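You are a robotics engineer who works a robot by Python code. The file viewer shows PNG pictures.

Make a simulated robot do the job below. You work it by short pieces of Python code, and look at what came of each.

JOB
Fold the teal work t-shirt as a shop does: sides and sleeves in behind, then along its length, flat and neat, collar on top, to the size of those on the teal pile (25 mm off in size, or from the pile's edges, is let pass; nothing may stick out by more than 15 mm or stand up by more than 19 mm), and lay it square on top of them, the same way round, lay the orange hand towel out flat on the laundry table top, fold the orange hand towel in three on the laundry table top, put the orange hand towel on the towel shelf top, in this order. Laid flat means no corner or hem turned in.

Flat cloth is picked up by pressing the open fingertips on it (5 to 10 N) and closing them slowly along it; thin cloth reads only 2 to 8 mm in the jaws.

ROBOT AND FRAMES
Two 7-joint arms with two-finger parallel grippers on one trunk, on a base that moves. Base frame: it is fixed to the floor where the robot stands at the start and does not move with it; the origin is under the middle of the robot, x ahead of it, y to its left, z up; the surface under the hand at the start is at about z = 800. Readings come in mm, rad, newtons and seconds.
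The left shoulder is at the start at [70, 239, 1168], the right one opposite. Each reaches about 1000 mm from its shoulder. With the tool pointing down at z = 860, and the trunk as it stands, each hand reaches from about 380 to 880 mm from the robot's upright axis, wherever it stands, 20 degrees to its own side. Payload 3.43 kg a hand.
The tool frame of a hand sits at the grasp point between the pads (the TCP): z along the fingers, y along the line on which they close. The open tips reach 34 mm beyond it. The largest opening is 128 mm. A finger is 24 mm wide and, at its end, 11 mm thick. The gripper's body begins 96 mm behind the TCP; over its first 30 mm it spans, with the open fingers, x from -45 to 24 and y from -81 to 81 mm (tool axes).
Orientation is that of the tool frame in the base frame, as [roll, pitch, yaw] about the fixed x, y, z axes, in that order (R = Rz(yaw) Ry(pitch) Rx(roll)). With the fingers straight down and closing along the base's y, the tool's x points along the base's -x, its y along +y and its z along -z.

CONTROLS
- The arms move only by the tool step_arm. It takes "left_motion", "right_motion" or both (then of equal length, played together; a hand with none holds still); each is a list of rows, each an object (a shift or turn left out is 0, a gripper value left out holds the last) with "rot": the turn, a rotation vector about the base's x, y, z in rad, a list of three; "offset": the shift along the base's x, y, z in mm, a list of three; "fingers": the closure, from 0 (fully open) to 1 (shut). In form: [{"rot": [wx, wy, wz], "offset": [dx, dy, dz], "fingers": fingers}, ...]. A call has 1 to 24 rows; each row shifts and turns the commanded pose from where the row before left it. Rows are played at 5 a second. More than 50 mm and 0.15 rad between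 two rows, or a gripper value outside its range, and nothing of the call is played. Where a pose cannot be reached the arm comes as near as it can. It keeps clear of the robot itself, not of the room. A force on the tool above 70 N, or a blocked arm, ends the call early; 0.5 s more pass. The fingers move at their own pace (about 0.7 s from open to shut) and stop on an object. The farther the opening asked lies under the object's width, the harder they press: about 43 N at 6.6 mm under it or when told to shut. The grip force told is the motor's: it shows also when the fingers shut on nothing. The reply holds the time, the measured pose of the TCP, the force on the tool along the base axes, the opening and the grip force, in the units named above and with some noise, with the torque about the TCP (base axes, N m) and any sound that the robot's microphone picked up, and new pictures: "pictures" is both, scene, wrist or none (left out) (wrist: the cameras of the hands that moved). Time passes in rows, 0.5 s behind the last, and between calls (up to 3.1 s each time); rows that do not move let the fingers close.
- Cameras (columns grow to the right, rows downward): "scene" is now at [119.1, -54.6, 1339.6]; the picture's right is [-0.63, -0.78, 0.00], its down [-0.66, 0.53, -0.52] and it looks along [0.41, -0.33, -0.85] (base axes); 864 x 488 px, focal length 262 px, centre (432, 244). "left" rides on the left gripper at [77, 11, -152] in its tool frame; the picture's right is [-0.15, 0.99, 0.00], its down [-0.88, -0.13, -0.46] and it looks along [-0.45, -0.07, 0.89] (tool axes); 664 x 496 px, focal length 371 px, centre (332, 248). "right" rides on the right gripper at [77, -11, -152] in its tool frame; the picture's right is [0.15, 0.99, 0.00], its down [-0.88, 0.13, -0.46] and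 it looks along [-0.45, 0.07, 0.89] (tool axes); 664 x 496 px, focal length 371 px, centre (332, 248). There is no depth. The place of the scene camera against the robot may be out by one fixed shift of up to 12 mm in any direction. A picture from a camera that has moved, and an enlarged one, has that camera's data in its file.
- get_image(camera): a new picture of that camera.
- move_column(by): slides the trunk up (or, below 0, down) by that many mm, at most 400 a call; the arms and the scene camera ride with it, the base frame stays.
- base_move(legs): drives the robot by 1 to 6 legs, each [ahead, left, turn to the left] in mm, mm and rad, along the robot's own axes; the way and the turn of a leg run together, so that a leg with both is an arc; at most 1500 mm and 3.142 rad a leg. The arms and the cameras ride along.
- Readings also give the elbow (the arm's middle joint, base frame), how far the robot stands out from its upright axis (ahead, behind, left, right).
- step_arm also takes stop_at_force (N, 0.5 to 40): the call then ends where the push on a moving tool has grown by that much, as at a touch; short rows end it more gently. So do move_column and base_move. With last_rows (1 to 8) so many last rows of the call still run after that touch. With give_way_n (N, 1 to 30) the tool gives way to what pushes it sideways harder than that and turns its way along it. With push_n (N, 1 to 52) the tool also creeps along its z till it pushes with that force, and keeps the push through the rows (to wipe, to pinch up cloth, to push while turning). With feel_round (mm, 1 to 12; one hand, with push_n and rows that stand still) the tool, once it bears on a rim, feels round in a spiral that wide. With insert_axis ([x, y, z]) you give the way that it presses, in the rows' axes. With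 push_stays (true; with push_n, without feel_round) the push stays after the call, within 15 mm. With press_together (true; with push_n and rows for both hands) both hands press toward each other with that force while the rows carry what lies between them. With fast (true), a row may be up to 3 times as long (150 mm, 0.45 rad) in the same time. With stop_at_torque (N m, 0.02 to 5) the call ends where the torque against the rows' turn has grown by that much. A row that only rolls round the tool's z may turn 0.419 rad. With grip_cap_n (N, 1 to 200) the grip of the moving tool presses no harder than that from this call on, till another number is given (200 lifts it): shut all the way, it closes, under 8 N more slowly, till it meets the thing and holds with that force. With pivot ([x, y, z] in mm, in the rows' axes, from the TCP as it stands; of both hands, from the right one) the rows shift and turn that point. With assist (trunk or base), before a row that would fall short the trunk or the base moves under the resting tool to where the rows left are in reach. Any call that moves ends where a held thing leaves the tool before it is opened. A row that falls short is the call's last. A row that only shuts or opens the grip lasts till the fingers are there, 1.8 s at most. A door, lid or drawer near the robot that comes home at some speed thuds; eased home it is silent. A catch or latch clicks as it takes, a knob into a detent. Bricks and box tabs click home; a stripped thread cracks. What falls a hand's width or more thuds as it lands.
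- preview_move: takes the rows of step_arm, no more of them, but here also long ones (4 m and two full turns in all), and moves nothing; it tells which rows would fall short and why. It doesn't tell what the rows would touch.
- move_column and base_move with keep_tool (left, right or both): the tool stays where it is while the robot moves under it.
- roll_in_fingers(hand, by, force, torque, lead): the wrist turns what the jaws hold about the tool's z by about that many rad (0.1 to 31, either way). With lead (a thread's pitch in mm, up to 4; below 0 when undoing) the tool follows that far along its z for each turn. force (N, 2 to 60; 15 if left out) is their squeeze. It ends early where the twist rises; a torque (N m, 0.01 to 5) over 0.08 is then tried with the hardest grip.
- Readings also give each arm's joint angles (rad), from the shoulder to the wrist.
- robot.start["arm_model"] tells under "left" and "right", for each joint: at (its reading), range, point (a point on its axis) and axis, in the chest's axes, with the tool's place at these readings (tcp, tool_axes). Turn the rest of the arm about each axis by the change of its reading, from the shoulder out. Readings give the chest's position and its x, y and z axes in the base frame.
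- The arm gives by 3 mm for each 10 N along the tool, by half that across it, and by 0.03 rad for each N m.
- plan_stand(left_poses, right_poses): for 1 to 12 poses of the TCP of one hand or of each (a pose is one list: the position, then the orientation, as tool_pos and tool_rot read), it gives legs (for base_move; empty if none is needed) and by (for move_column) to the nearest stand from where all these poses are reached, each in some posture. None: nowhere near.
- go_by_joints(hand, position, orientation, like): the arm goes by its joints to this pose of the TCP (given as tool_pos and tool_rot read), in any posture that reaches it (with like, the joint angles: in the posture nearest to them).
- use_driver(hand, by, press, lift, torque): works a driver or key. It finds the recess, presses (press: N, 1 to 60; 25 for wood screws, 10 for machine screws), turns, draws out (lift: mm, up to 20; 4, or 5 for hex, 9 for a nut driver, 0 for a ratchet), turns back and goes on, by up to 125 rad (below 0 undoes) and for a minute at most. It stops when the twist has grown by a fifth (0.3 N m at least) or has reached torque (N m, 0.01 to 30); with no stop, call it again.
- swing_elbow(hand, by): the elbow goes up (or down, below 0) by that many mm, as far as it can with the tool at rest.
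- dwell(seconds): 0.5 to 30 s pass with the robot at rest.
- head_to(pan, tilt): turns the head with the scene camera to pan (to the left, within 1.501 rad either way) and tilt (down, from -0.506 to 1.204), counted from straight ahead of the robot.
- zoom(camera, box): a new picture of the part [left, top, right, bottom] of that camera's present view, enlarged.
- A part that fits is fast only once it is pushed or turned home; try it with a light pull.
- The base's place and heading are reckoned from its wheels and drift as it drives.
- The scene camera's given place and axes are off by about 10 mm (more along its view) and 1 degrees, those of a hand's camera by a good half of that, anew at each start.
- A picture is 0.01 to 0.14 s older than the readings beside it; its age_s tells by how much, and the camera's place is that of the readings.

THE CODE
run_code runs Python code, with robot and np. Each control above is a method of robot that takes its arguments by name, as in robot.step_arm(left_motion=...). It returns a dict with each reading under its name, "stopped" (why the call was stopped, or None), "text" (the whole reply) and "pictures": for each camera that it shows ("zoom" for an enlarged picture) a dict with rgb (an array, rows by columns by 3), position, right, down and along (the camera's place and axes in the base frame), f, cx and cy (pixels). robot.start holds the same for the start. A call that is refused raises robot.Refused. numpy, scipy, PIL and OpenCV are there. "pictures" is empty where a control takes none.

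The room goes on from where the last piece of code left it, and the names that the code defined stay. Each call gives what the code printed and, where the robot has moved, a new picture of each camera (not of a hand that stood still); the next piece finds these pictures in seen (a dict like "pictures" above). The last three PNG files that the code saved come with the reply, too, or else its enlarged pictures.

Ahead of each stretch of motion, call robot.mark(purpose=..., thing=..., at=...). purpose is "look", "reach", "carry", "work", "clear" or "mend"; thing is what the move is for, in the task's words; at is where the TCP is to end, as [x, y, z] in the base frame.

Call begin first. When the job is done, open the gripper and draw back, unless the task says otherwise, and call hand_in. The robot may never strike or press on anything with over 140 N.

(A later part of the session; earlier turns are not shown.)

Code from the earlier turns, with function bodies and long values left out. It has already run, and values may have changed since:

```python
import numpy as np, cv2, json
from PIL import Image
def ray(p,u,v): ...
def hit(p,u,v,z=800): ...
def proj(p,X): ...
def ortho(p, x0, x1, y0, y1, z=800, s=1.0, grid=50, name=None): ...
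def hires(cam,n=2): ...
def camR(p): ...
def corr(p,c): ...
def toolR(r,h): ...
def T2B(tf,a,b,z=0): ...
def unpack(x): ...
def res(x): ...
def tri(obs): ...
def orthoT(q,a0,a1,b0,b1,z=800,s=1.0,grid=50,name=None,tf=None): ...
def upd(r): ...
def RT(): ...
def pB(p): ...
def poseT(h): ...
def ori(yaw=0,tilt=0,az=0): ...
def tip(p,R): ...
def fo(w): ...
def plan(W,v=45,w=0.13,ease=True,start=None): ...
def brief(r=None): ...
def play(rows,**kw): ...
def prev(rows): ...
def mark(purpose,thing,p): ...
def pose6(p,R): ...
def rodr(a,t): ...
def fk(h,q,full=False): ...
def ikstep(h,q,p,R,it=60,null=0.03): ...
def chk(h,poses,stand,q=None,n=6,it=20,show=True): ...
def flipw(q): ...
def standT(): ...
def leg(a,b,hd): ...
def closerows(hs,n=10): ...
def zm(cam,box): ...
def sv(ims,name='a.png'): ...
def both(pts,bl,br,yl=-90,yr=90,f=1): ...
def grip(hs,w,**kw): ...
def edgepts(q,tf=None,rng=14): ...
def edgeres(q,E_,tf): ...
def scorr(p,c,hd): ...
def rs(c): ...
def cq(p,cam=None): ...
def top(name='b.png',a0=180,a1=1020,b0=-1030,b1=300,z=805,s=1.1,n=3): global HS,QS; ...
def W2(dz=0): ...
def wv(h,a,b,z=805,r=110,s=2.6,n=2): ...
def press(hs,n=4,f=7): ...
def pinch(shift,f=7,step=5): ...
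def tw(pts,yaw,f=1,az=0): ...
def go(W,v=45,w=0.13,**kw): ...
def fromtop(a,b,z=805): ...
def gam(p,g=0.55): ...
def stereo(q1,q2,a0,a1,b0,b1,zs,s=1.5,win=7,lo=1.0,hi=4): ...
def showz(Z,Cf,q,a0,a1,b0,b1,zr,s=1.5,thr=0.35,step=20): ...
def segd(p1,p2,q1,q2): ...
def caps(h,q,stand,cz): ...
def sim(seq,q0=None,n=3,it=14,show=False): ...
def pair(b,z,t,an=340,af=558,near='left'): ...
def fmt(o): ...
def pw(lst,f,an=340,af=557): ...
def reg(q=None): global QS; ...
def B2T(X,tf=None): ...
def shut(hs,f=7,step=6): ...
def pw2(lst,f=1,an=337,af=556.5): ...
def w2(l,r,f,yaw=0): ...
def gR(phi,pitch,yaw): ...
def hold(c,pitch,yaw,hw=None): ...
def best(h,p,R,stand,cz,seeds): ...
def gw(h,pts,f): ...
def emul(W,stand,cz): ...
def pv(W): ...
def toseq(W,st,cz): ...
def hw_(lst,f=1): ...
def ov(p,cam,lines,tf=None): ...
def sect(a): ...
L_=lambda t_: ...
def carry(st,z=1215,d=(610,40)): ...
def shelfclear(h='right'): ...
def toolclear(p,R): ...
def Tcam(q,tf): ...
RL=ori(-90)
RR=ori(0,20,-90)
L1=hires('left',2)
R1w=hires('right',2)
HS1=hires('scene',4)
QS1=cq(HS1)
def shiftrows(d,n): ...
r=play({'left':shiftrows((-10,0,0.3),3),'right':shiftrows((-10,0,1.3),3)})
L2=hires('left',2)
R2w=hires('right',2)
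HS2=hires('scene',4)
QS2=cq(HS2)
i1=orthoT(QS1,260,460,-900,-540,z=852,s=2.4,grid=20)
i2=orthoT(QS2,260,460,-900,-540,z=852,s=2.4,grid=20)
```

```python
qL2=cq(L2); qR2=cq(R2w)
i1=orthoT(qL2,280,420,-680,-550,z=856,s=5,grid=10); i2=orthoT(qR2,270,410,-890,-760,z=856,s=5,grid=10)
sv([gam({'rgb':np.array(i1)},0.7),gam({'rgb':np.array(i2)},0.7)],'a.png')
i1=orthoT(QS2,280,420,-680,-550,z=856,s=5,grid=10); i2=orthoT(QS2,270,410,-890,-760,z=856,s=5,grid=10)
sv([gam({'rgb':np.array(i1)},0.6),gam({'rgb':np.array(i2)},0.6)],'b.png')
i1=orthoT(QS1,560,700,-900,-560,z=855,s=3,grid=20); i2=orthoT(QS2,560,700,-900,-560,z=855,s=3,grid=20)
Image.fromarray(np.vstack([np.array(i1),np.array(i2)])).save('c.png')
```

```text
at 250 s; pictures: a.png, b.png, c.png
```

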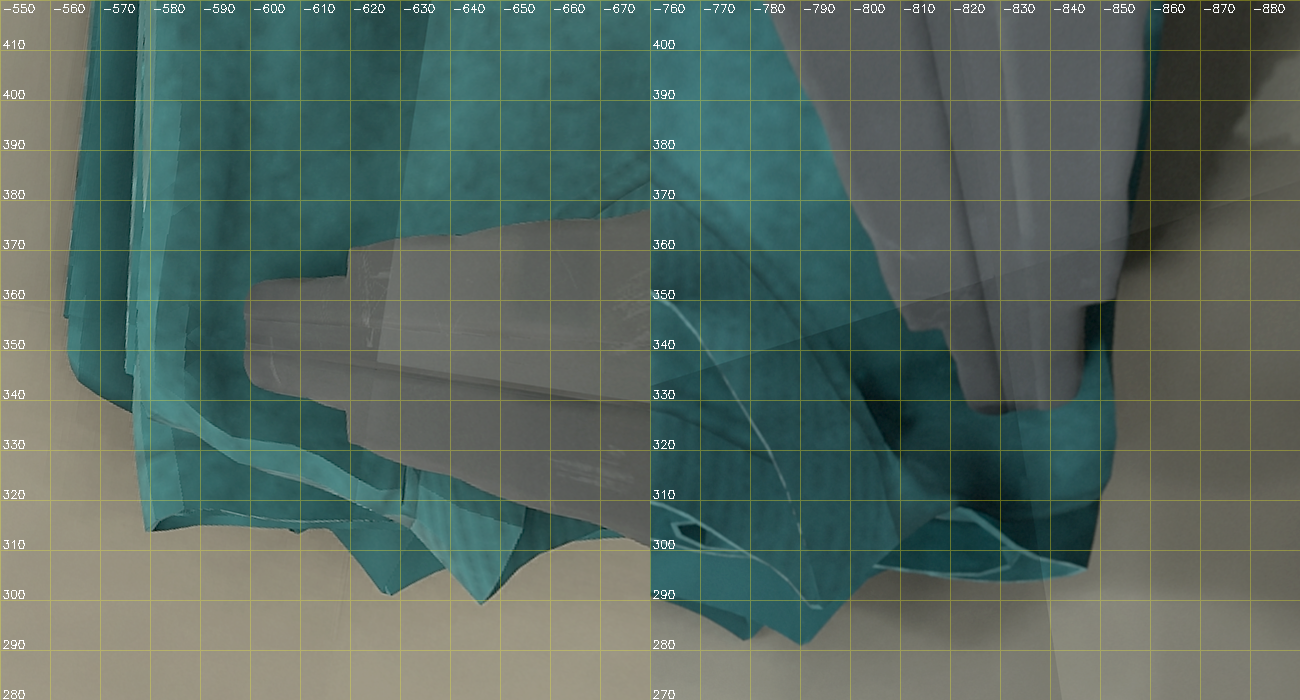

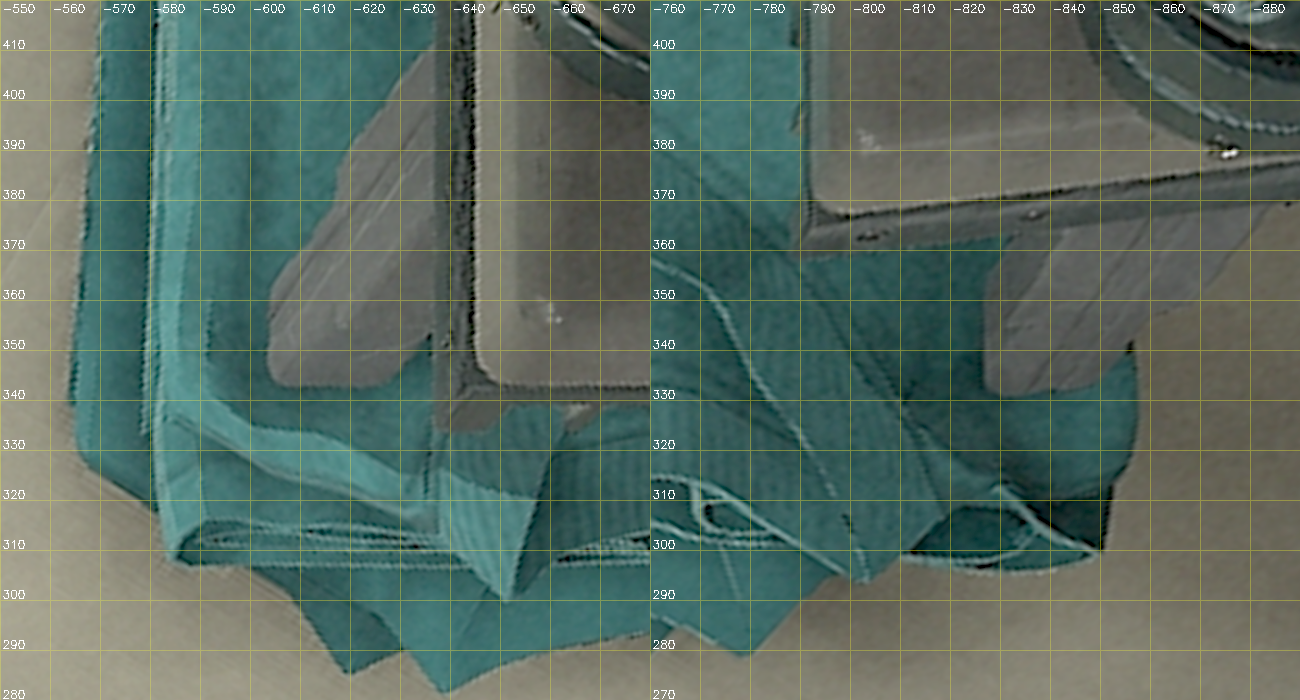

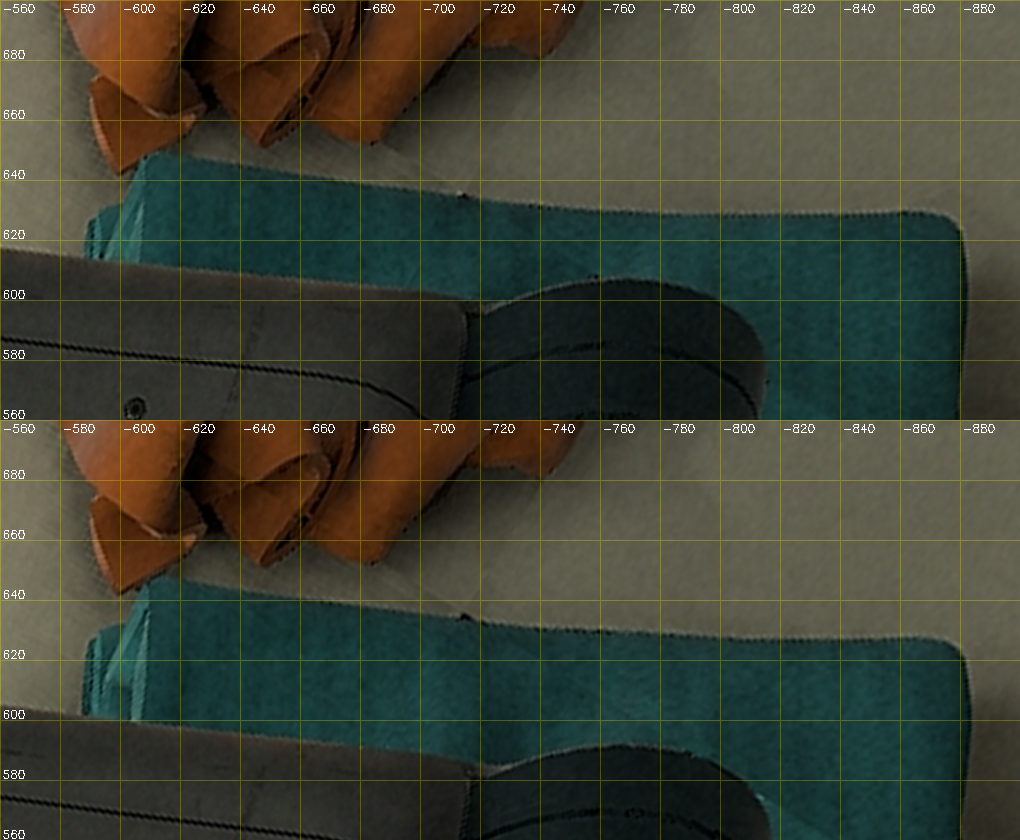

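```python
mark('mend','teal work t-shirt',(332,-591,885))
r=go({'left':[(tip((352,-611,868),RL),RL,1),(tip((344,-593,870),RL),RL,1),(tip((344,-592,857),RL),RL,1)]},v=14)
r=play({'left':[dict(offset=[0,0,-2])]*5},stop_at_force=3)
brief()
L3=hires('left',2)
r=play({'left':shiftrows((-11,0,0.5),3)})
brief()
L4=hires('left',2)
i1=orthoT(cq(L3),280,420,-680,-550,z=856,s=5,grid=10); i2=orthoT(cq(L4),280,420,-680,-550,z=856,s=5,grid=10)
sv([gam({'rgb':np.array(i1)},0.7),gam({'rgb':np.array(i2)},0.7)],'a.png')
HS3=hires('scene',4); QS3=cq(HS3)
i1=orthoT(QS3,280,420,-680,-550,z=856,s=5,grid=10); i2=orthoT(QS3,270,410,-890,-760,z=856,s=5,grid=10)
sv([gam({'rgb':np.array(i1)},0.6),gam({'rgb':np.array(i2)},0.6)],'b.png')
```

```text
t=252.9 stopped=None chest z=1428.9
 left: tcp[ 343.9 -592.5  881.8] tip[ 343.8 -592.6  847.8] z[-0. -0. -1.] x[-0.  1. -0.] F[ 0.3 -0.2  3.1] w=0.0 g=33.3 q=[ 0.73  0.18 -1.25  1.57  0.74 -1.64  0.21] el[ 386. -254. 1118.]
 right: tcp[ 341.9 -824.1  884.4] tip[ 342.  -835.8  852.5] z[ 0.   -0.34 -0.94] x[-1. -0. -0.] F[ 2.7 -1.8  0.9] w=0.0 g=29.6 q=[ 1.13  0.49 -1.77  1.5   0.87 -1.36  0.66] el[  66. -879. 1255.]
t=253.9 stopped=None chest z=1428.8
 left: tcp[ 333.2 -592.1  882. ] tip[ 333.2 -592.1  848. ] z[-0. -0. -1.] x[-0.  1. -0.] F[1.4 0.1 0.8] w=0.0 g=33.5 q=[ 0.72  0.18 -1.26  1.59  0.73 -1.66  0.23] el[ 383. -254. 1115.]
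 right: tcp[ 341.9 -824.   884.3] tip[ 342.  -835.7  852.4] z[ 0.   -0.34 -0.94] x[-1. -0. -0.] F[ 3.  -1.9  0.9] w=0.0 g=29.4 q=[ 1.13  0.49 -1.77  1.5   0.87 -1.36  0.66] el[  66. -879. 1255.]
at 254 s; pictures: scene, left, a.png, b.png
```

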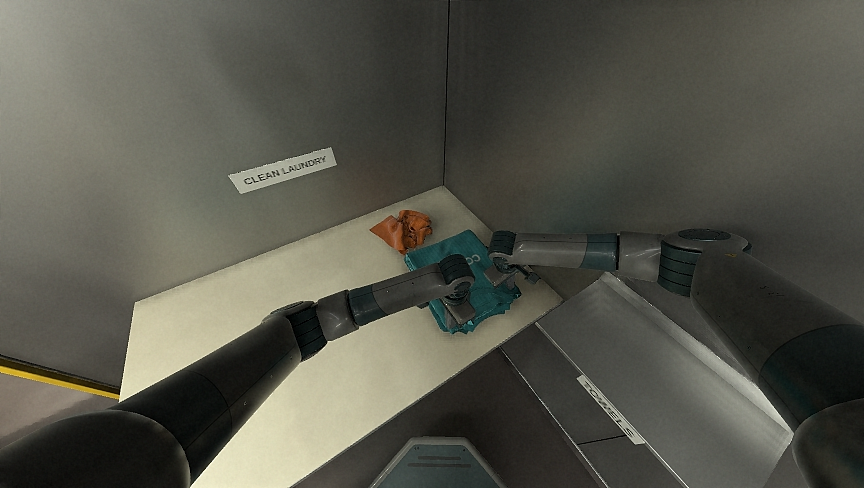

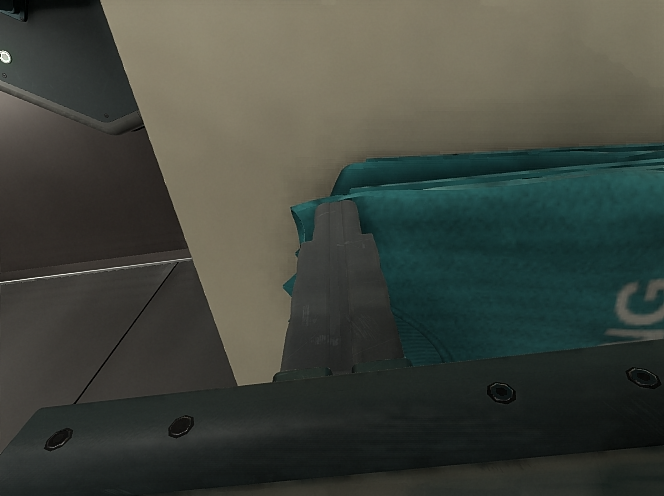

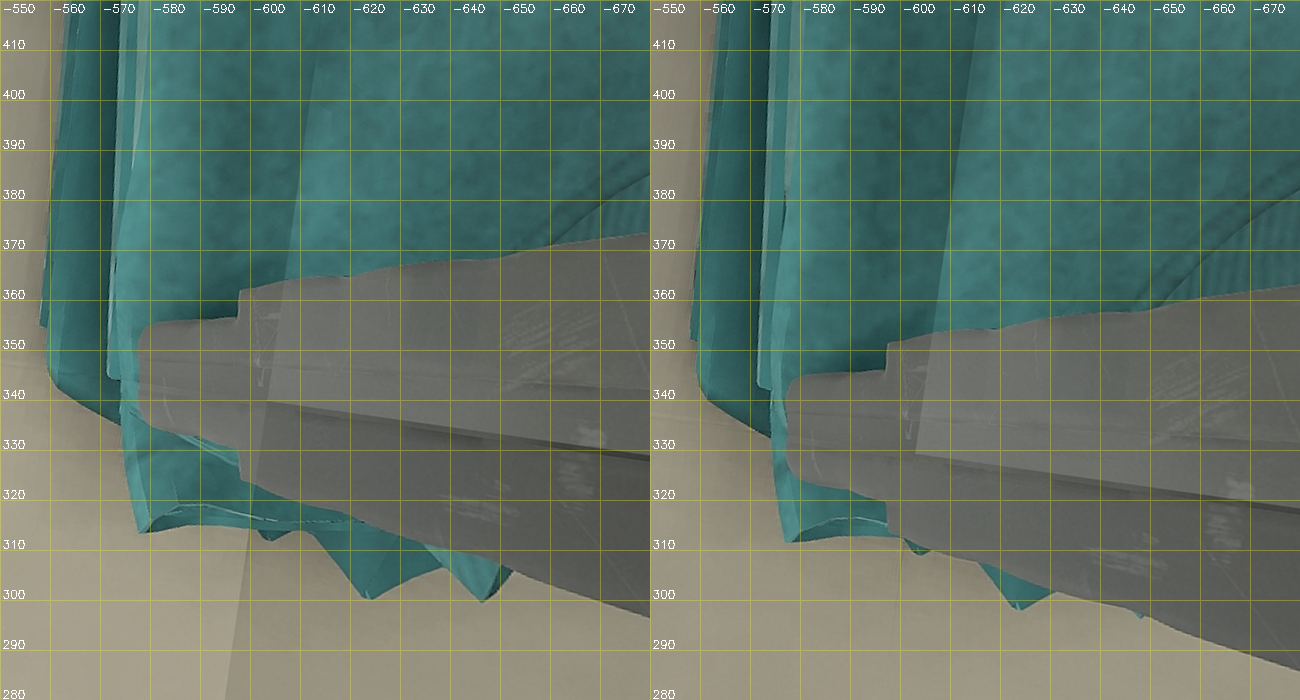

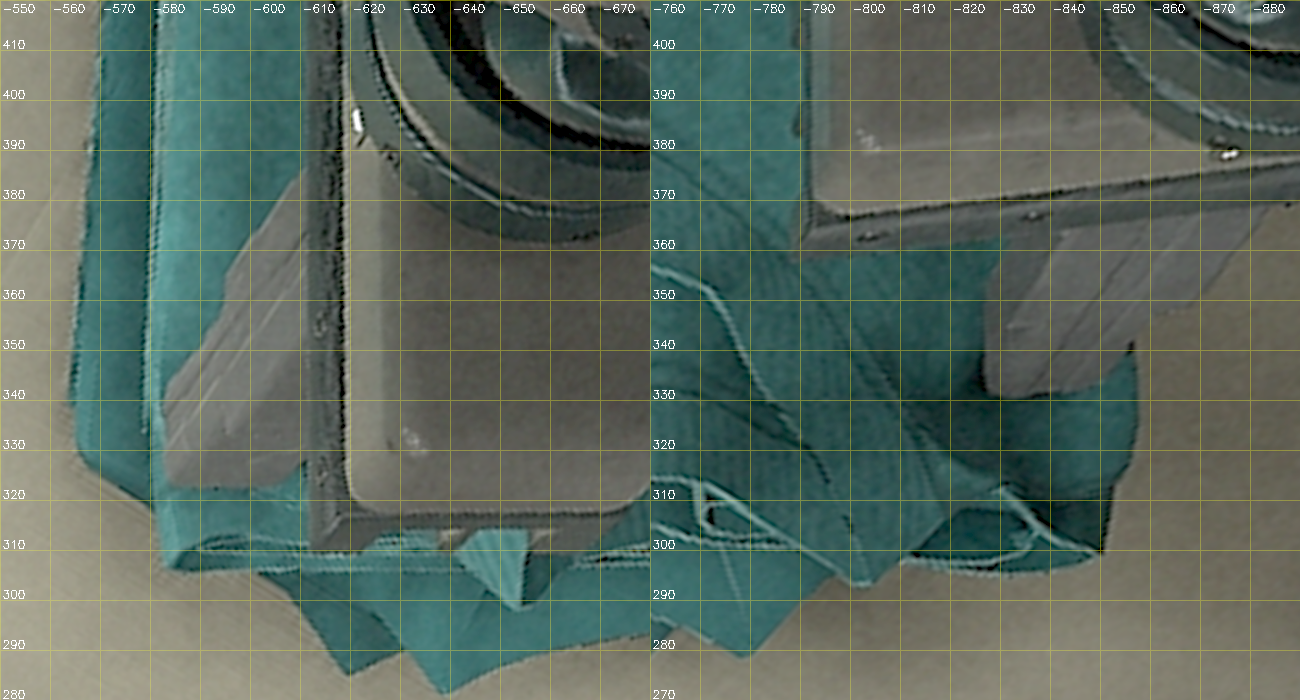

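```python
mark('mend','teal work t-shirt',(324,-592,881))
z0=[dict(offset=[0,0,0])]
r=play({'left':z0*3+shiftrows((-9,0,0),4),'right':z0*3+shiftrows((-9,0,0),4)},push_n=5)
brief()
L5=hires('left',2); R5=hires('right',2)
i1=orthoT(cq(L5),280,420,-680,-550,z=856,s=5,grid=10); i2=orthoT(cq(R5),270,410,-890,-760,z=856,s=5,grid=10)
sv([gam({'rgb':np.array(i1)},0.7),gam({'rgb':np.array(i2)},0.7)],'a.png')
HS4=hires('scene',4); QS4=cq(HS4)
i1=orthoT(QS4,280,420,-680,-550,z=856,s=5,grid=10); i2=orthoT(QS4,270,410,-890,-760,z=856,s=5,grid=10)
sv([gam({'rgb':np.array(i1)},0.6),gam({'rgb':np.array(i2)},0.6)],'b.png')
i1=orthoT(QS3,540,680,-900,-560,z=855,s=3,grid=20); i2=orthoT(QS4,540,680,-900,-560,z=855,s=3,grid=20)
Image.fromarray(np.vstack([np.array(i1),np.array(i2)])).save('c.png')
```

```text
t=255.7 stopped=None chest z=1428.9
 left: tcp[ 325.3 -592.2  879.9] tip[ 325.4 -592.3  845.9] z[ 0. -0. -1.] x[-0.  1. -0.] F[ 2.9 -0.1  5. ] w=0.0 g=33.4 q=[ 0.71  0.17 -1.27  1.59  0.72 -1.66  0.24] el[ 379. -256. 1112.]
 right: tcp[ 335.6 -825.6  882. ] tip[ 335.8 -837.3  850.1] z[ 0.01 -0.34 -0.94] x[-1.   -0.   -0.01] F[ 4.5 -0.   5.9] w=0.0 g=29.5 q=[ 1.12  0.5  -1.76  1.51  0.86 -1.36  0.67] el[  60. -882. 1253.]
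at 256 s; pictures: scene, right, left, a.png, b.png, c.png
```

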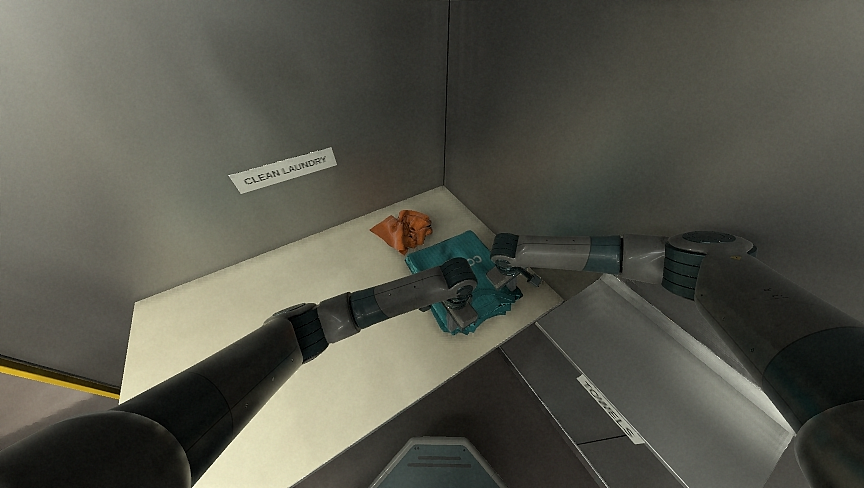

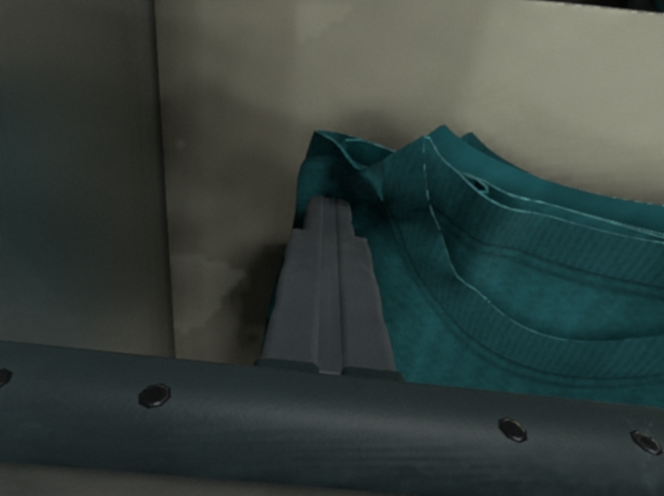

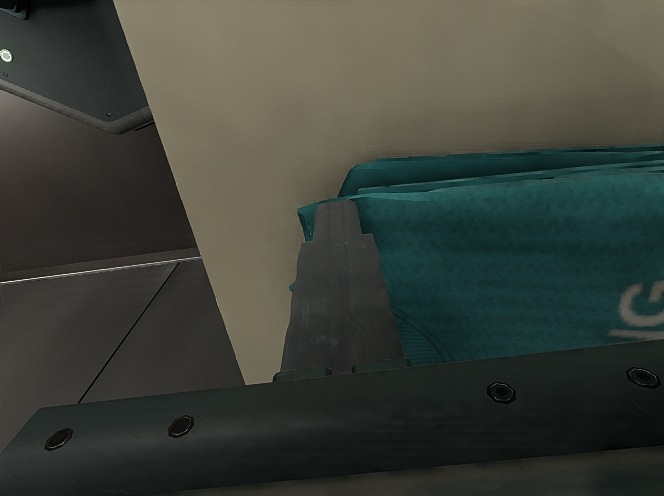

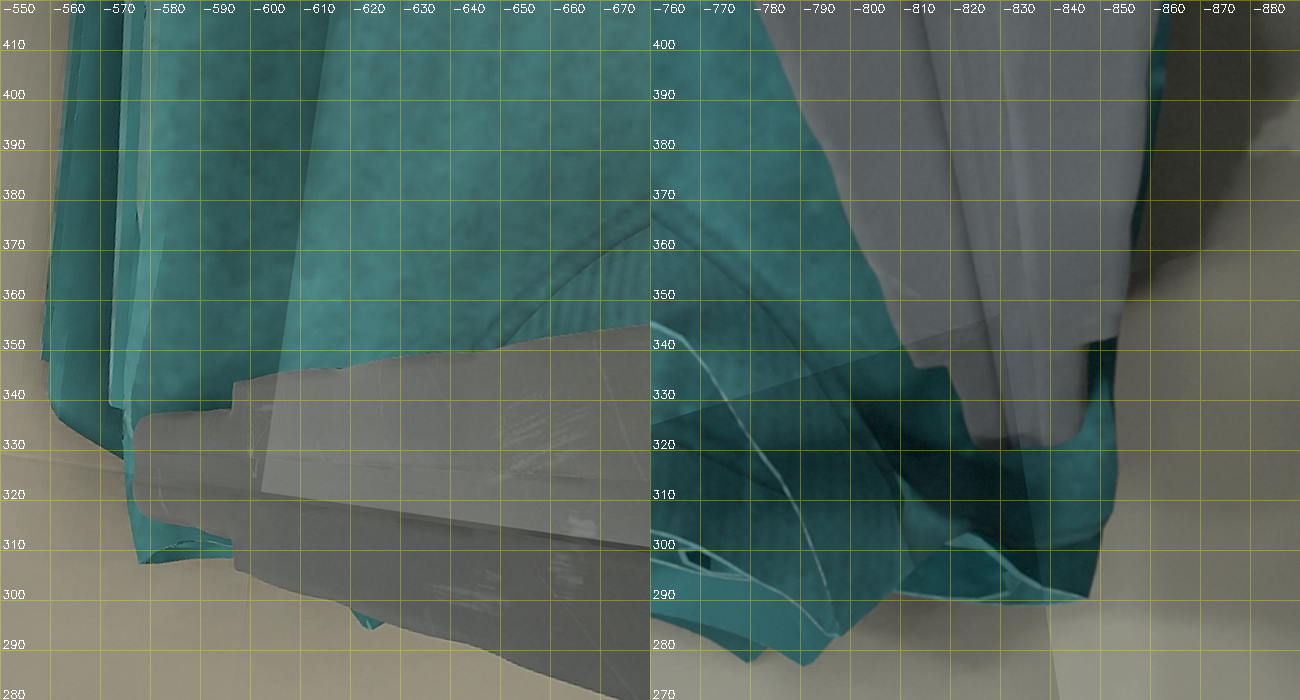

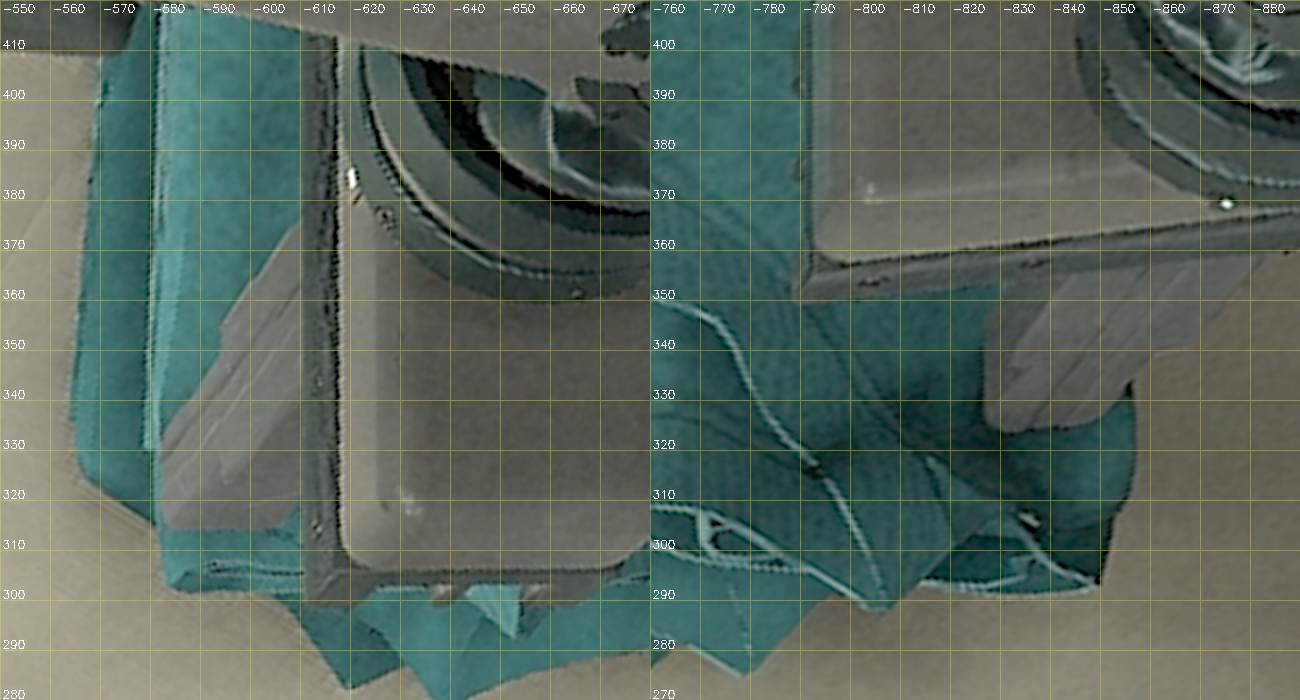

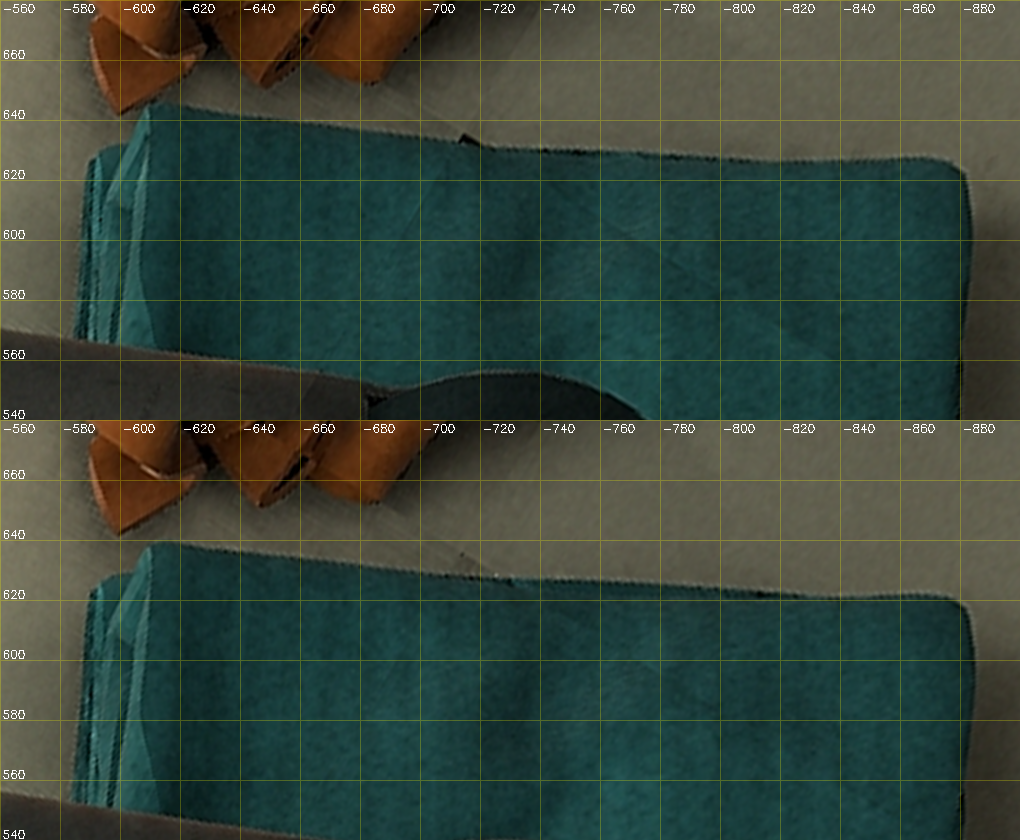

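```python
mark('mend','teal work t-shirt',(330,-592,925))
r=go({'left':[(tip((326,-592,862),RL),RL,1),(tip((330,-592,890),RL),RL,1)],'right':[(tip((336,-836,866),RR),RR,1),(tip((340,-830,892),RR),RR,1)]},v=18)
brief()
L6=hires('left',2); R6=hires('right',2)
sv([gam(L6,0.7)[100:750,350:1100],gam(R6,0.7)[50:700,400:1150]],'a.png')
HS5=hires('scene',4); QS5=cq(HS5)
i1=orthoT(QS5,260,420,-900,-550,z=856,s=4,grid=10)
Image.fromarray(gam({'rgb':np.array(i1)},0.6)).save('b.png')
orthoT(QS5,250,680,-920,-540,z=855,s=2.4,grid=50,name='c.png');
```

```text
t=257.0 stopped=None chest z=1428.8
 left: tcp[ 328.6 -592.6  922.8] tip[ 328.4 -592.6  888.8] z[-0.01  0.   -1.  ] x[0. 1. 0.] F[-0.2  0.1  0.1] w=0.0 g=33.4 q=[ 0.75  0.18 -1.23  1.67  0.77 -1.75  0.26] el[ 391. -260. 1125.]
 right: tcp[ 336.7 -819.5  920.6] tip[ 336.5 -831.3  888.7] z[-0.01 -0.35 -0.94] x[-1.   -0.    0.01] F[ 0.7 -1.4 -1.6] w=0.0 g=29.1 q=[ 1.17  0.52 -1.74  1.59  0.9  -1.44  0.68] el[  62. -890. 1271.]
at 257 s; pictures: scene, right, left, a.png, b.png, c.png
```

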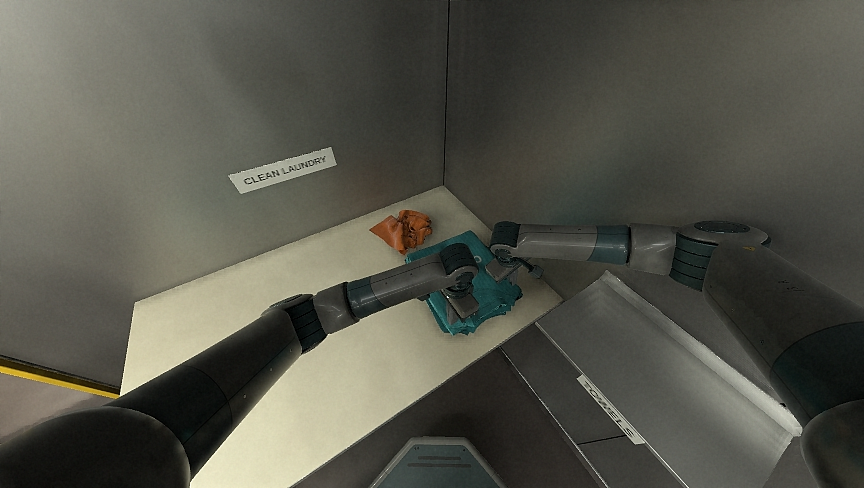

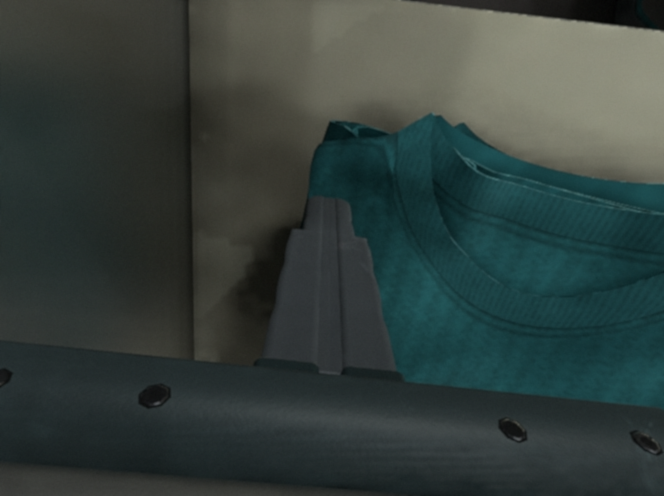

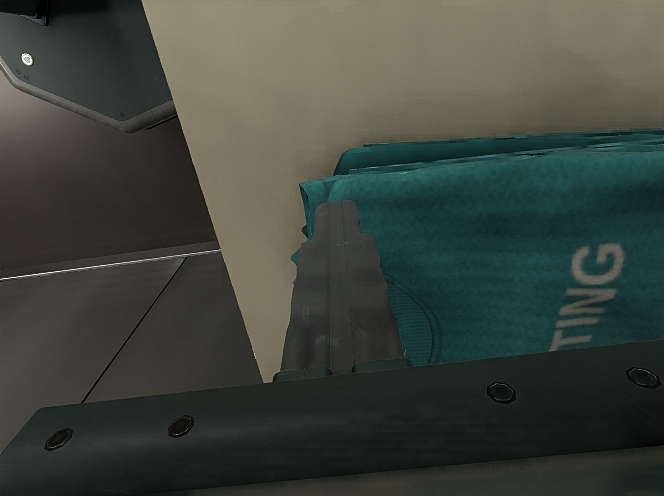

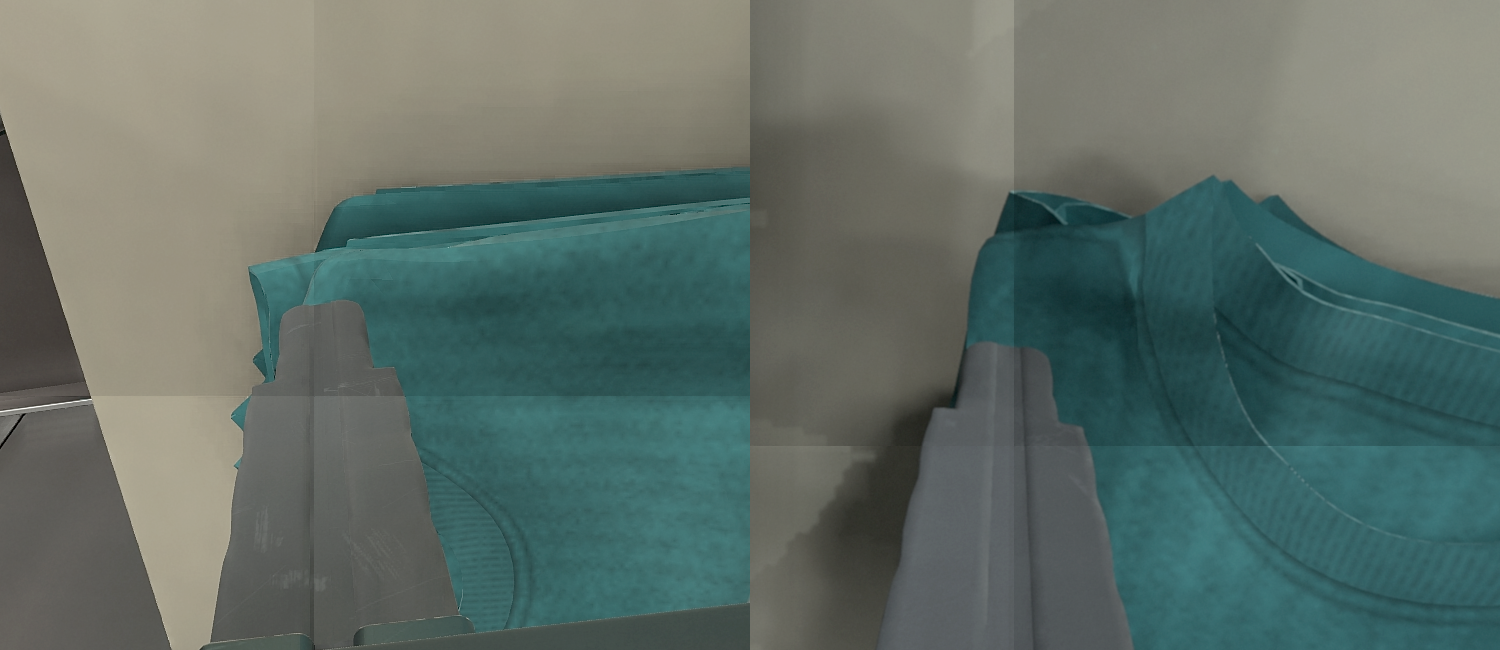

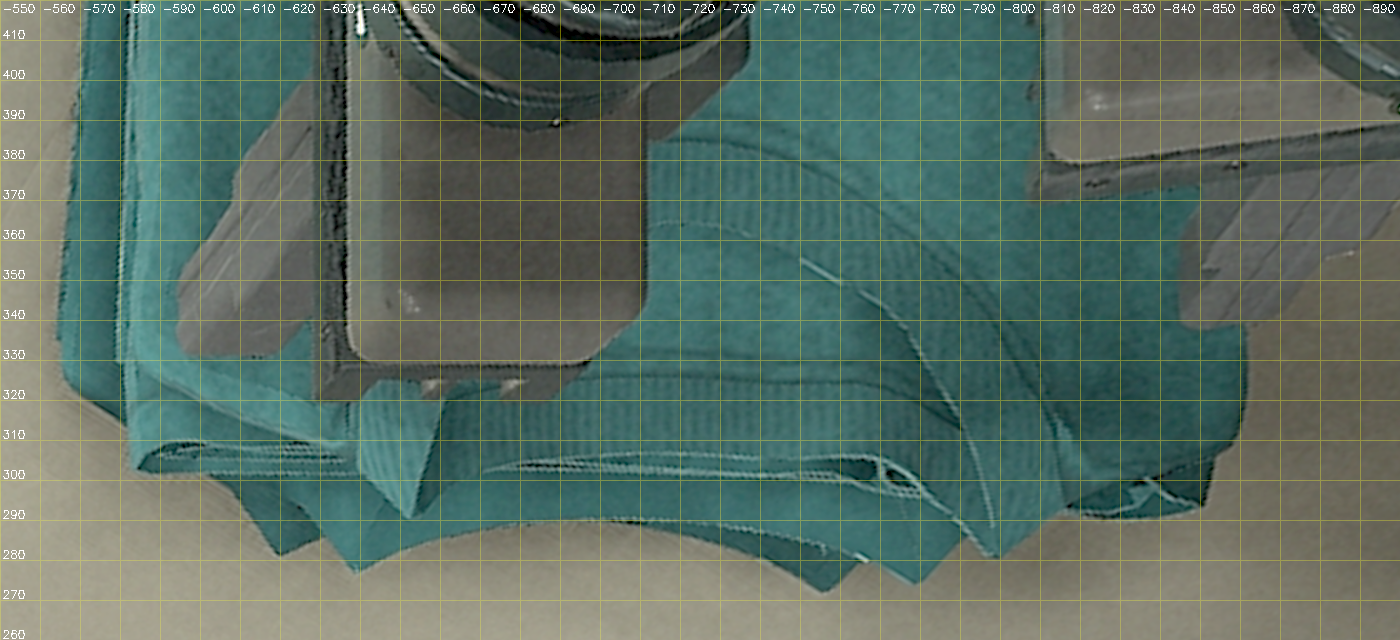

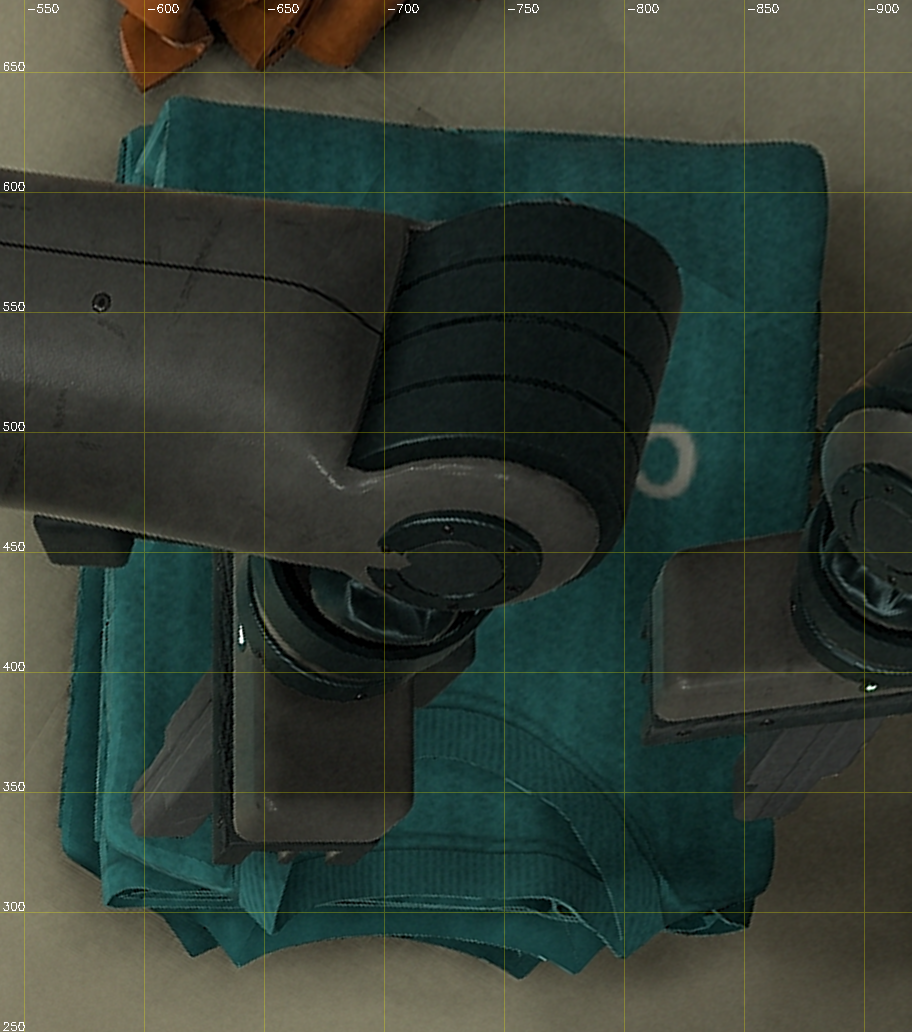

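```python
mark('mend','teal work t-shirt',(336,-593,906))
r=go({'left':[(tip((327,-593,868),RL),RL,fo(26)),(tip((327,-593,852.5),RL),RL,fo(26))]},v=14)
brief()
L7=hires('left',2)
dv=RT()@np.array([9.,0,0])
rows=[dict(offset=(dv*k).round(2).tolist(),fingers=f) for k,f in[(0.18,fo(21.5)),(0.17,fo(17)),(0.17,fo(13)),(0.48,1.0),(0,1.0),(0,1.0)]]
r=play({'left':rows}); brief()
L8=hires('left',2)
sv([gam(L7,0.7)[200:650,450:900],gam(L8,0.7)[200:650,450:900]],'a.png')
HS6=hires('scene',4); QS6=cq(HS6)
i1=orthoT(QS6,270,400,-700,-550,z=856,s=6,grid=10)
Image.fromarray(gam({'rgb':np.array(i1)},0.6)).save('b.png')
```

```text
t=258.5 stopped=None chest z=1428.8
 left: tcp[ 327.3 -592.6  886.6] tip[ 327.4 -592.6  852.6] z[ 0. -0. -1.] x[0. 1. 0.] F[ 0.1 -0.1  0.4] w=26.0 g=0.3 q=[ 0.72  0.17 -1.26  1.6   0.73 -1.67  0.23] el[ 381. -256. 1114.]
 right: tcp[ 336.9 -819.3  920.6] tip[ 336.7 -831.   888.7] z[-0.01 -0.35 -0.94] x[-1.   -0.    0.01] F[ 0.6 -1.3 -1.4] w=0.0 g=29.3 q=[ 1.17  0.52 -1.74  1.59  0.9  -1.44  0.68] el[  62. -890. 1271.]
t=259.7 stopped=None chest z=1428.8
 left: tcp[ 335.6 -593.4  886.8] tip[ 335.6 -593.3  852.8] z[-0.  0. -1.] x[0. 1. 0.] F[-0.3 -0.4  0.3] w=1.8 g=42.6 q=[ 0.73  0.18 -1.25  1.59  0.74 -1.67  0.22] el[ 384. -256. 1117.]
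 right: tcp[ 336.9 -819.4  920.5] tip[ 336.7 -831.1  888.6] z[-0.01 -0.35 -0.94] x[-1.   -0.    0.01] F[ 0.7 -1.5 -1.7] w=0.0 g=29.3 q=[ 1.17  0.52 -1.74  1.59  0.9  -1.44  0.68] el[  62. -890. 1271.]
at 260 s; pictures: scene, left, a.png, b.png
```

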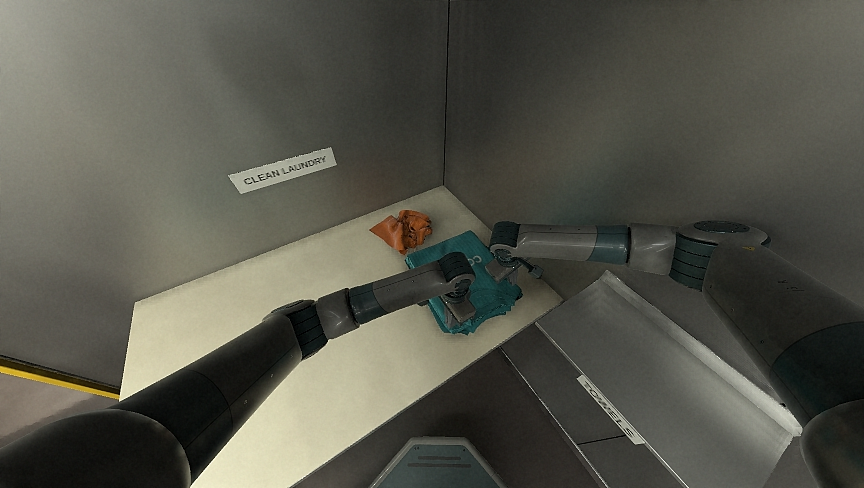

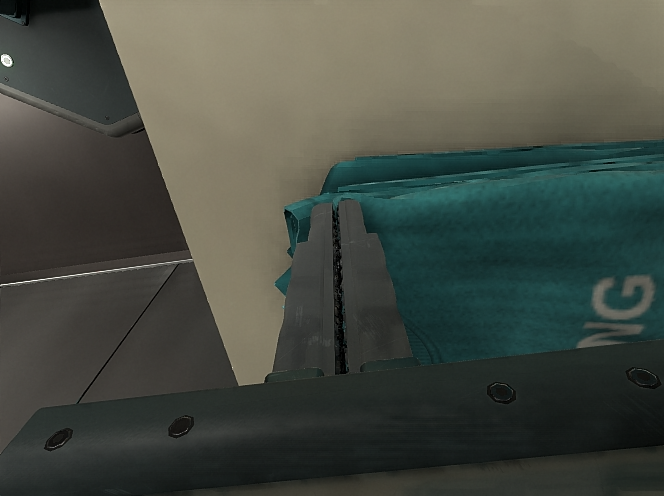

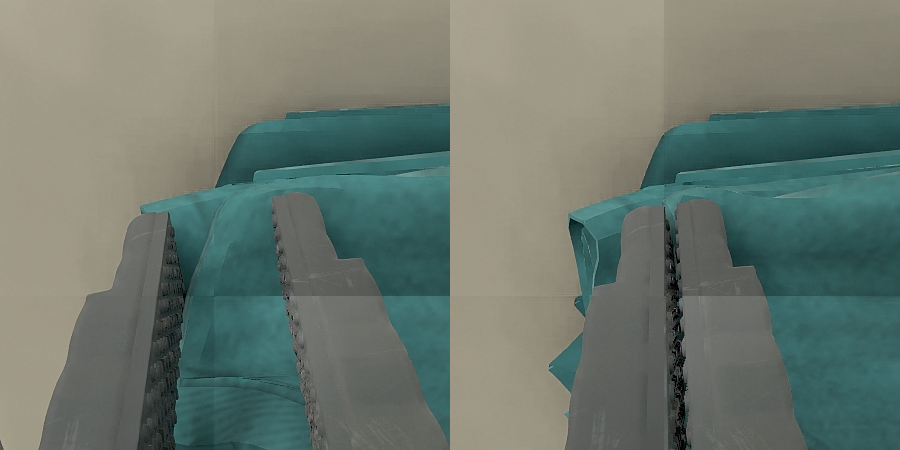

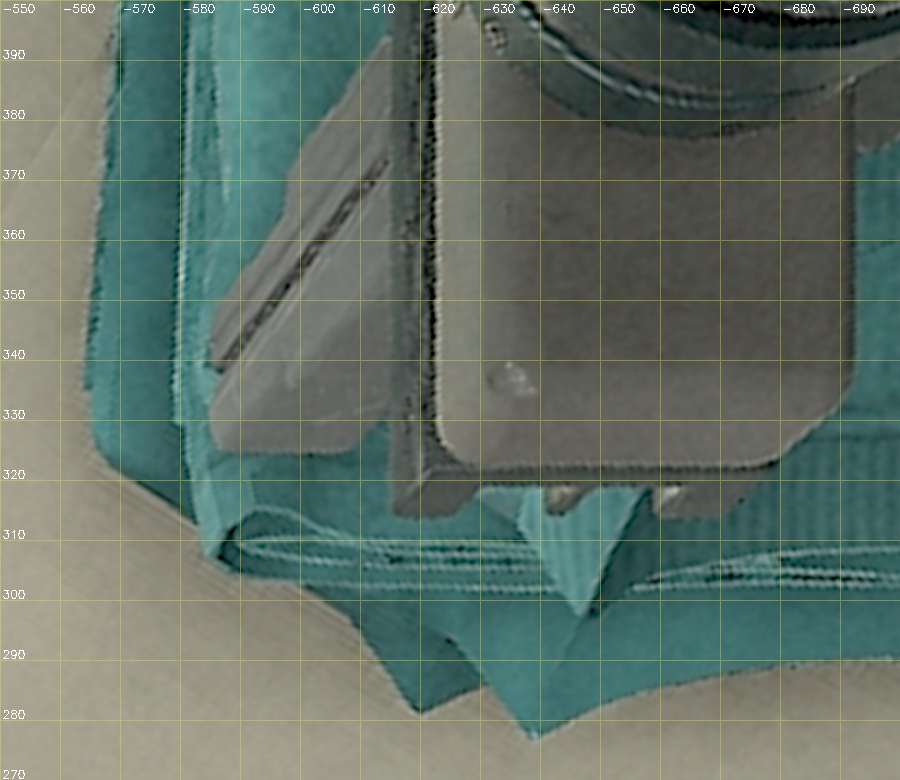

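```python
r=go({'left':[(tip((334,-593,866),RL),RL,1),(tip((327,-593,869),RL),RL,1)]},v=7)
brief()
L9=hires('left',2)
sv([gam(L8,0.7)[200:650,450:900],gam(L9,0.7)[200:650,450:900]],'a.png')
HS7=hires('scene',4); QS7=cq(HS7)
i1=orthoT(QS7,270,400,-700,-550,z=856,s=6,grid=10)
Image.fromarray(gam({'rgb':np.array(i1)},0.6)).save('b.png')
```

```text
t=261.5 stopped=None chest z=1428.8
 left: tcp[ 328.1 -592.9  902.8] tip[ 328.2 -592.8  868.8] z[ 0.  0. -1.] x[0. 1. 0.] F[ 0.8  0.3 -0.2] w=1.8 g=42.9 q=[ 0.73  0.17 -1.25  1.64  0.74 -1.71  0.24] el[ 385. -259. 1118.]
 right: tcp[ 336.8 -819.3  920.5] tip[ 336.6 -831.   888.6] z[-0.01 -0.34 -0.94] x[-1.   -0.    0.01] F[ 0.7 -1.4 -1.9] w=0.0 g=29.4 q=[ 1.17  0.52 -1.74  1.59  0.9  -1.44  0.68] el[  62. -890. 1271.]
at 261 s; pictures: scene, left, a.png, b.png
```

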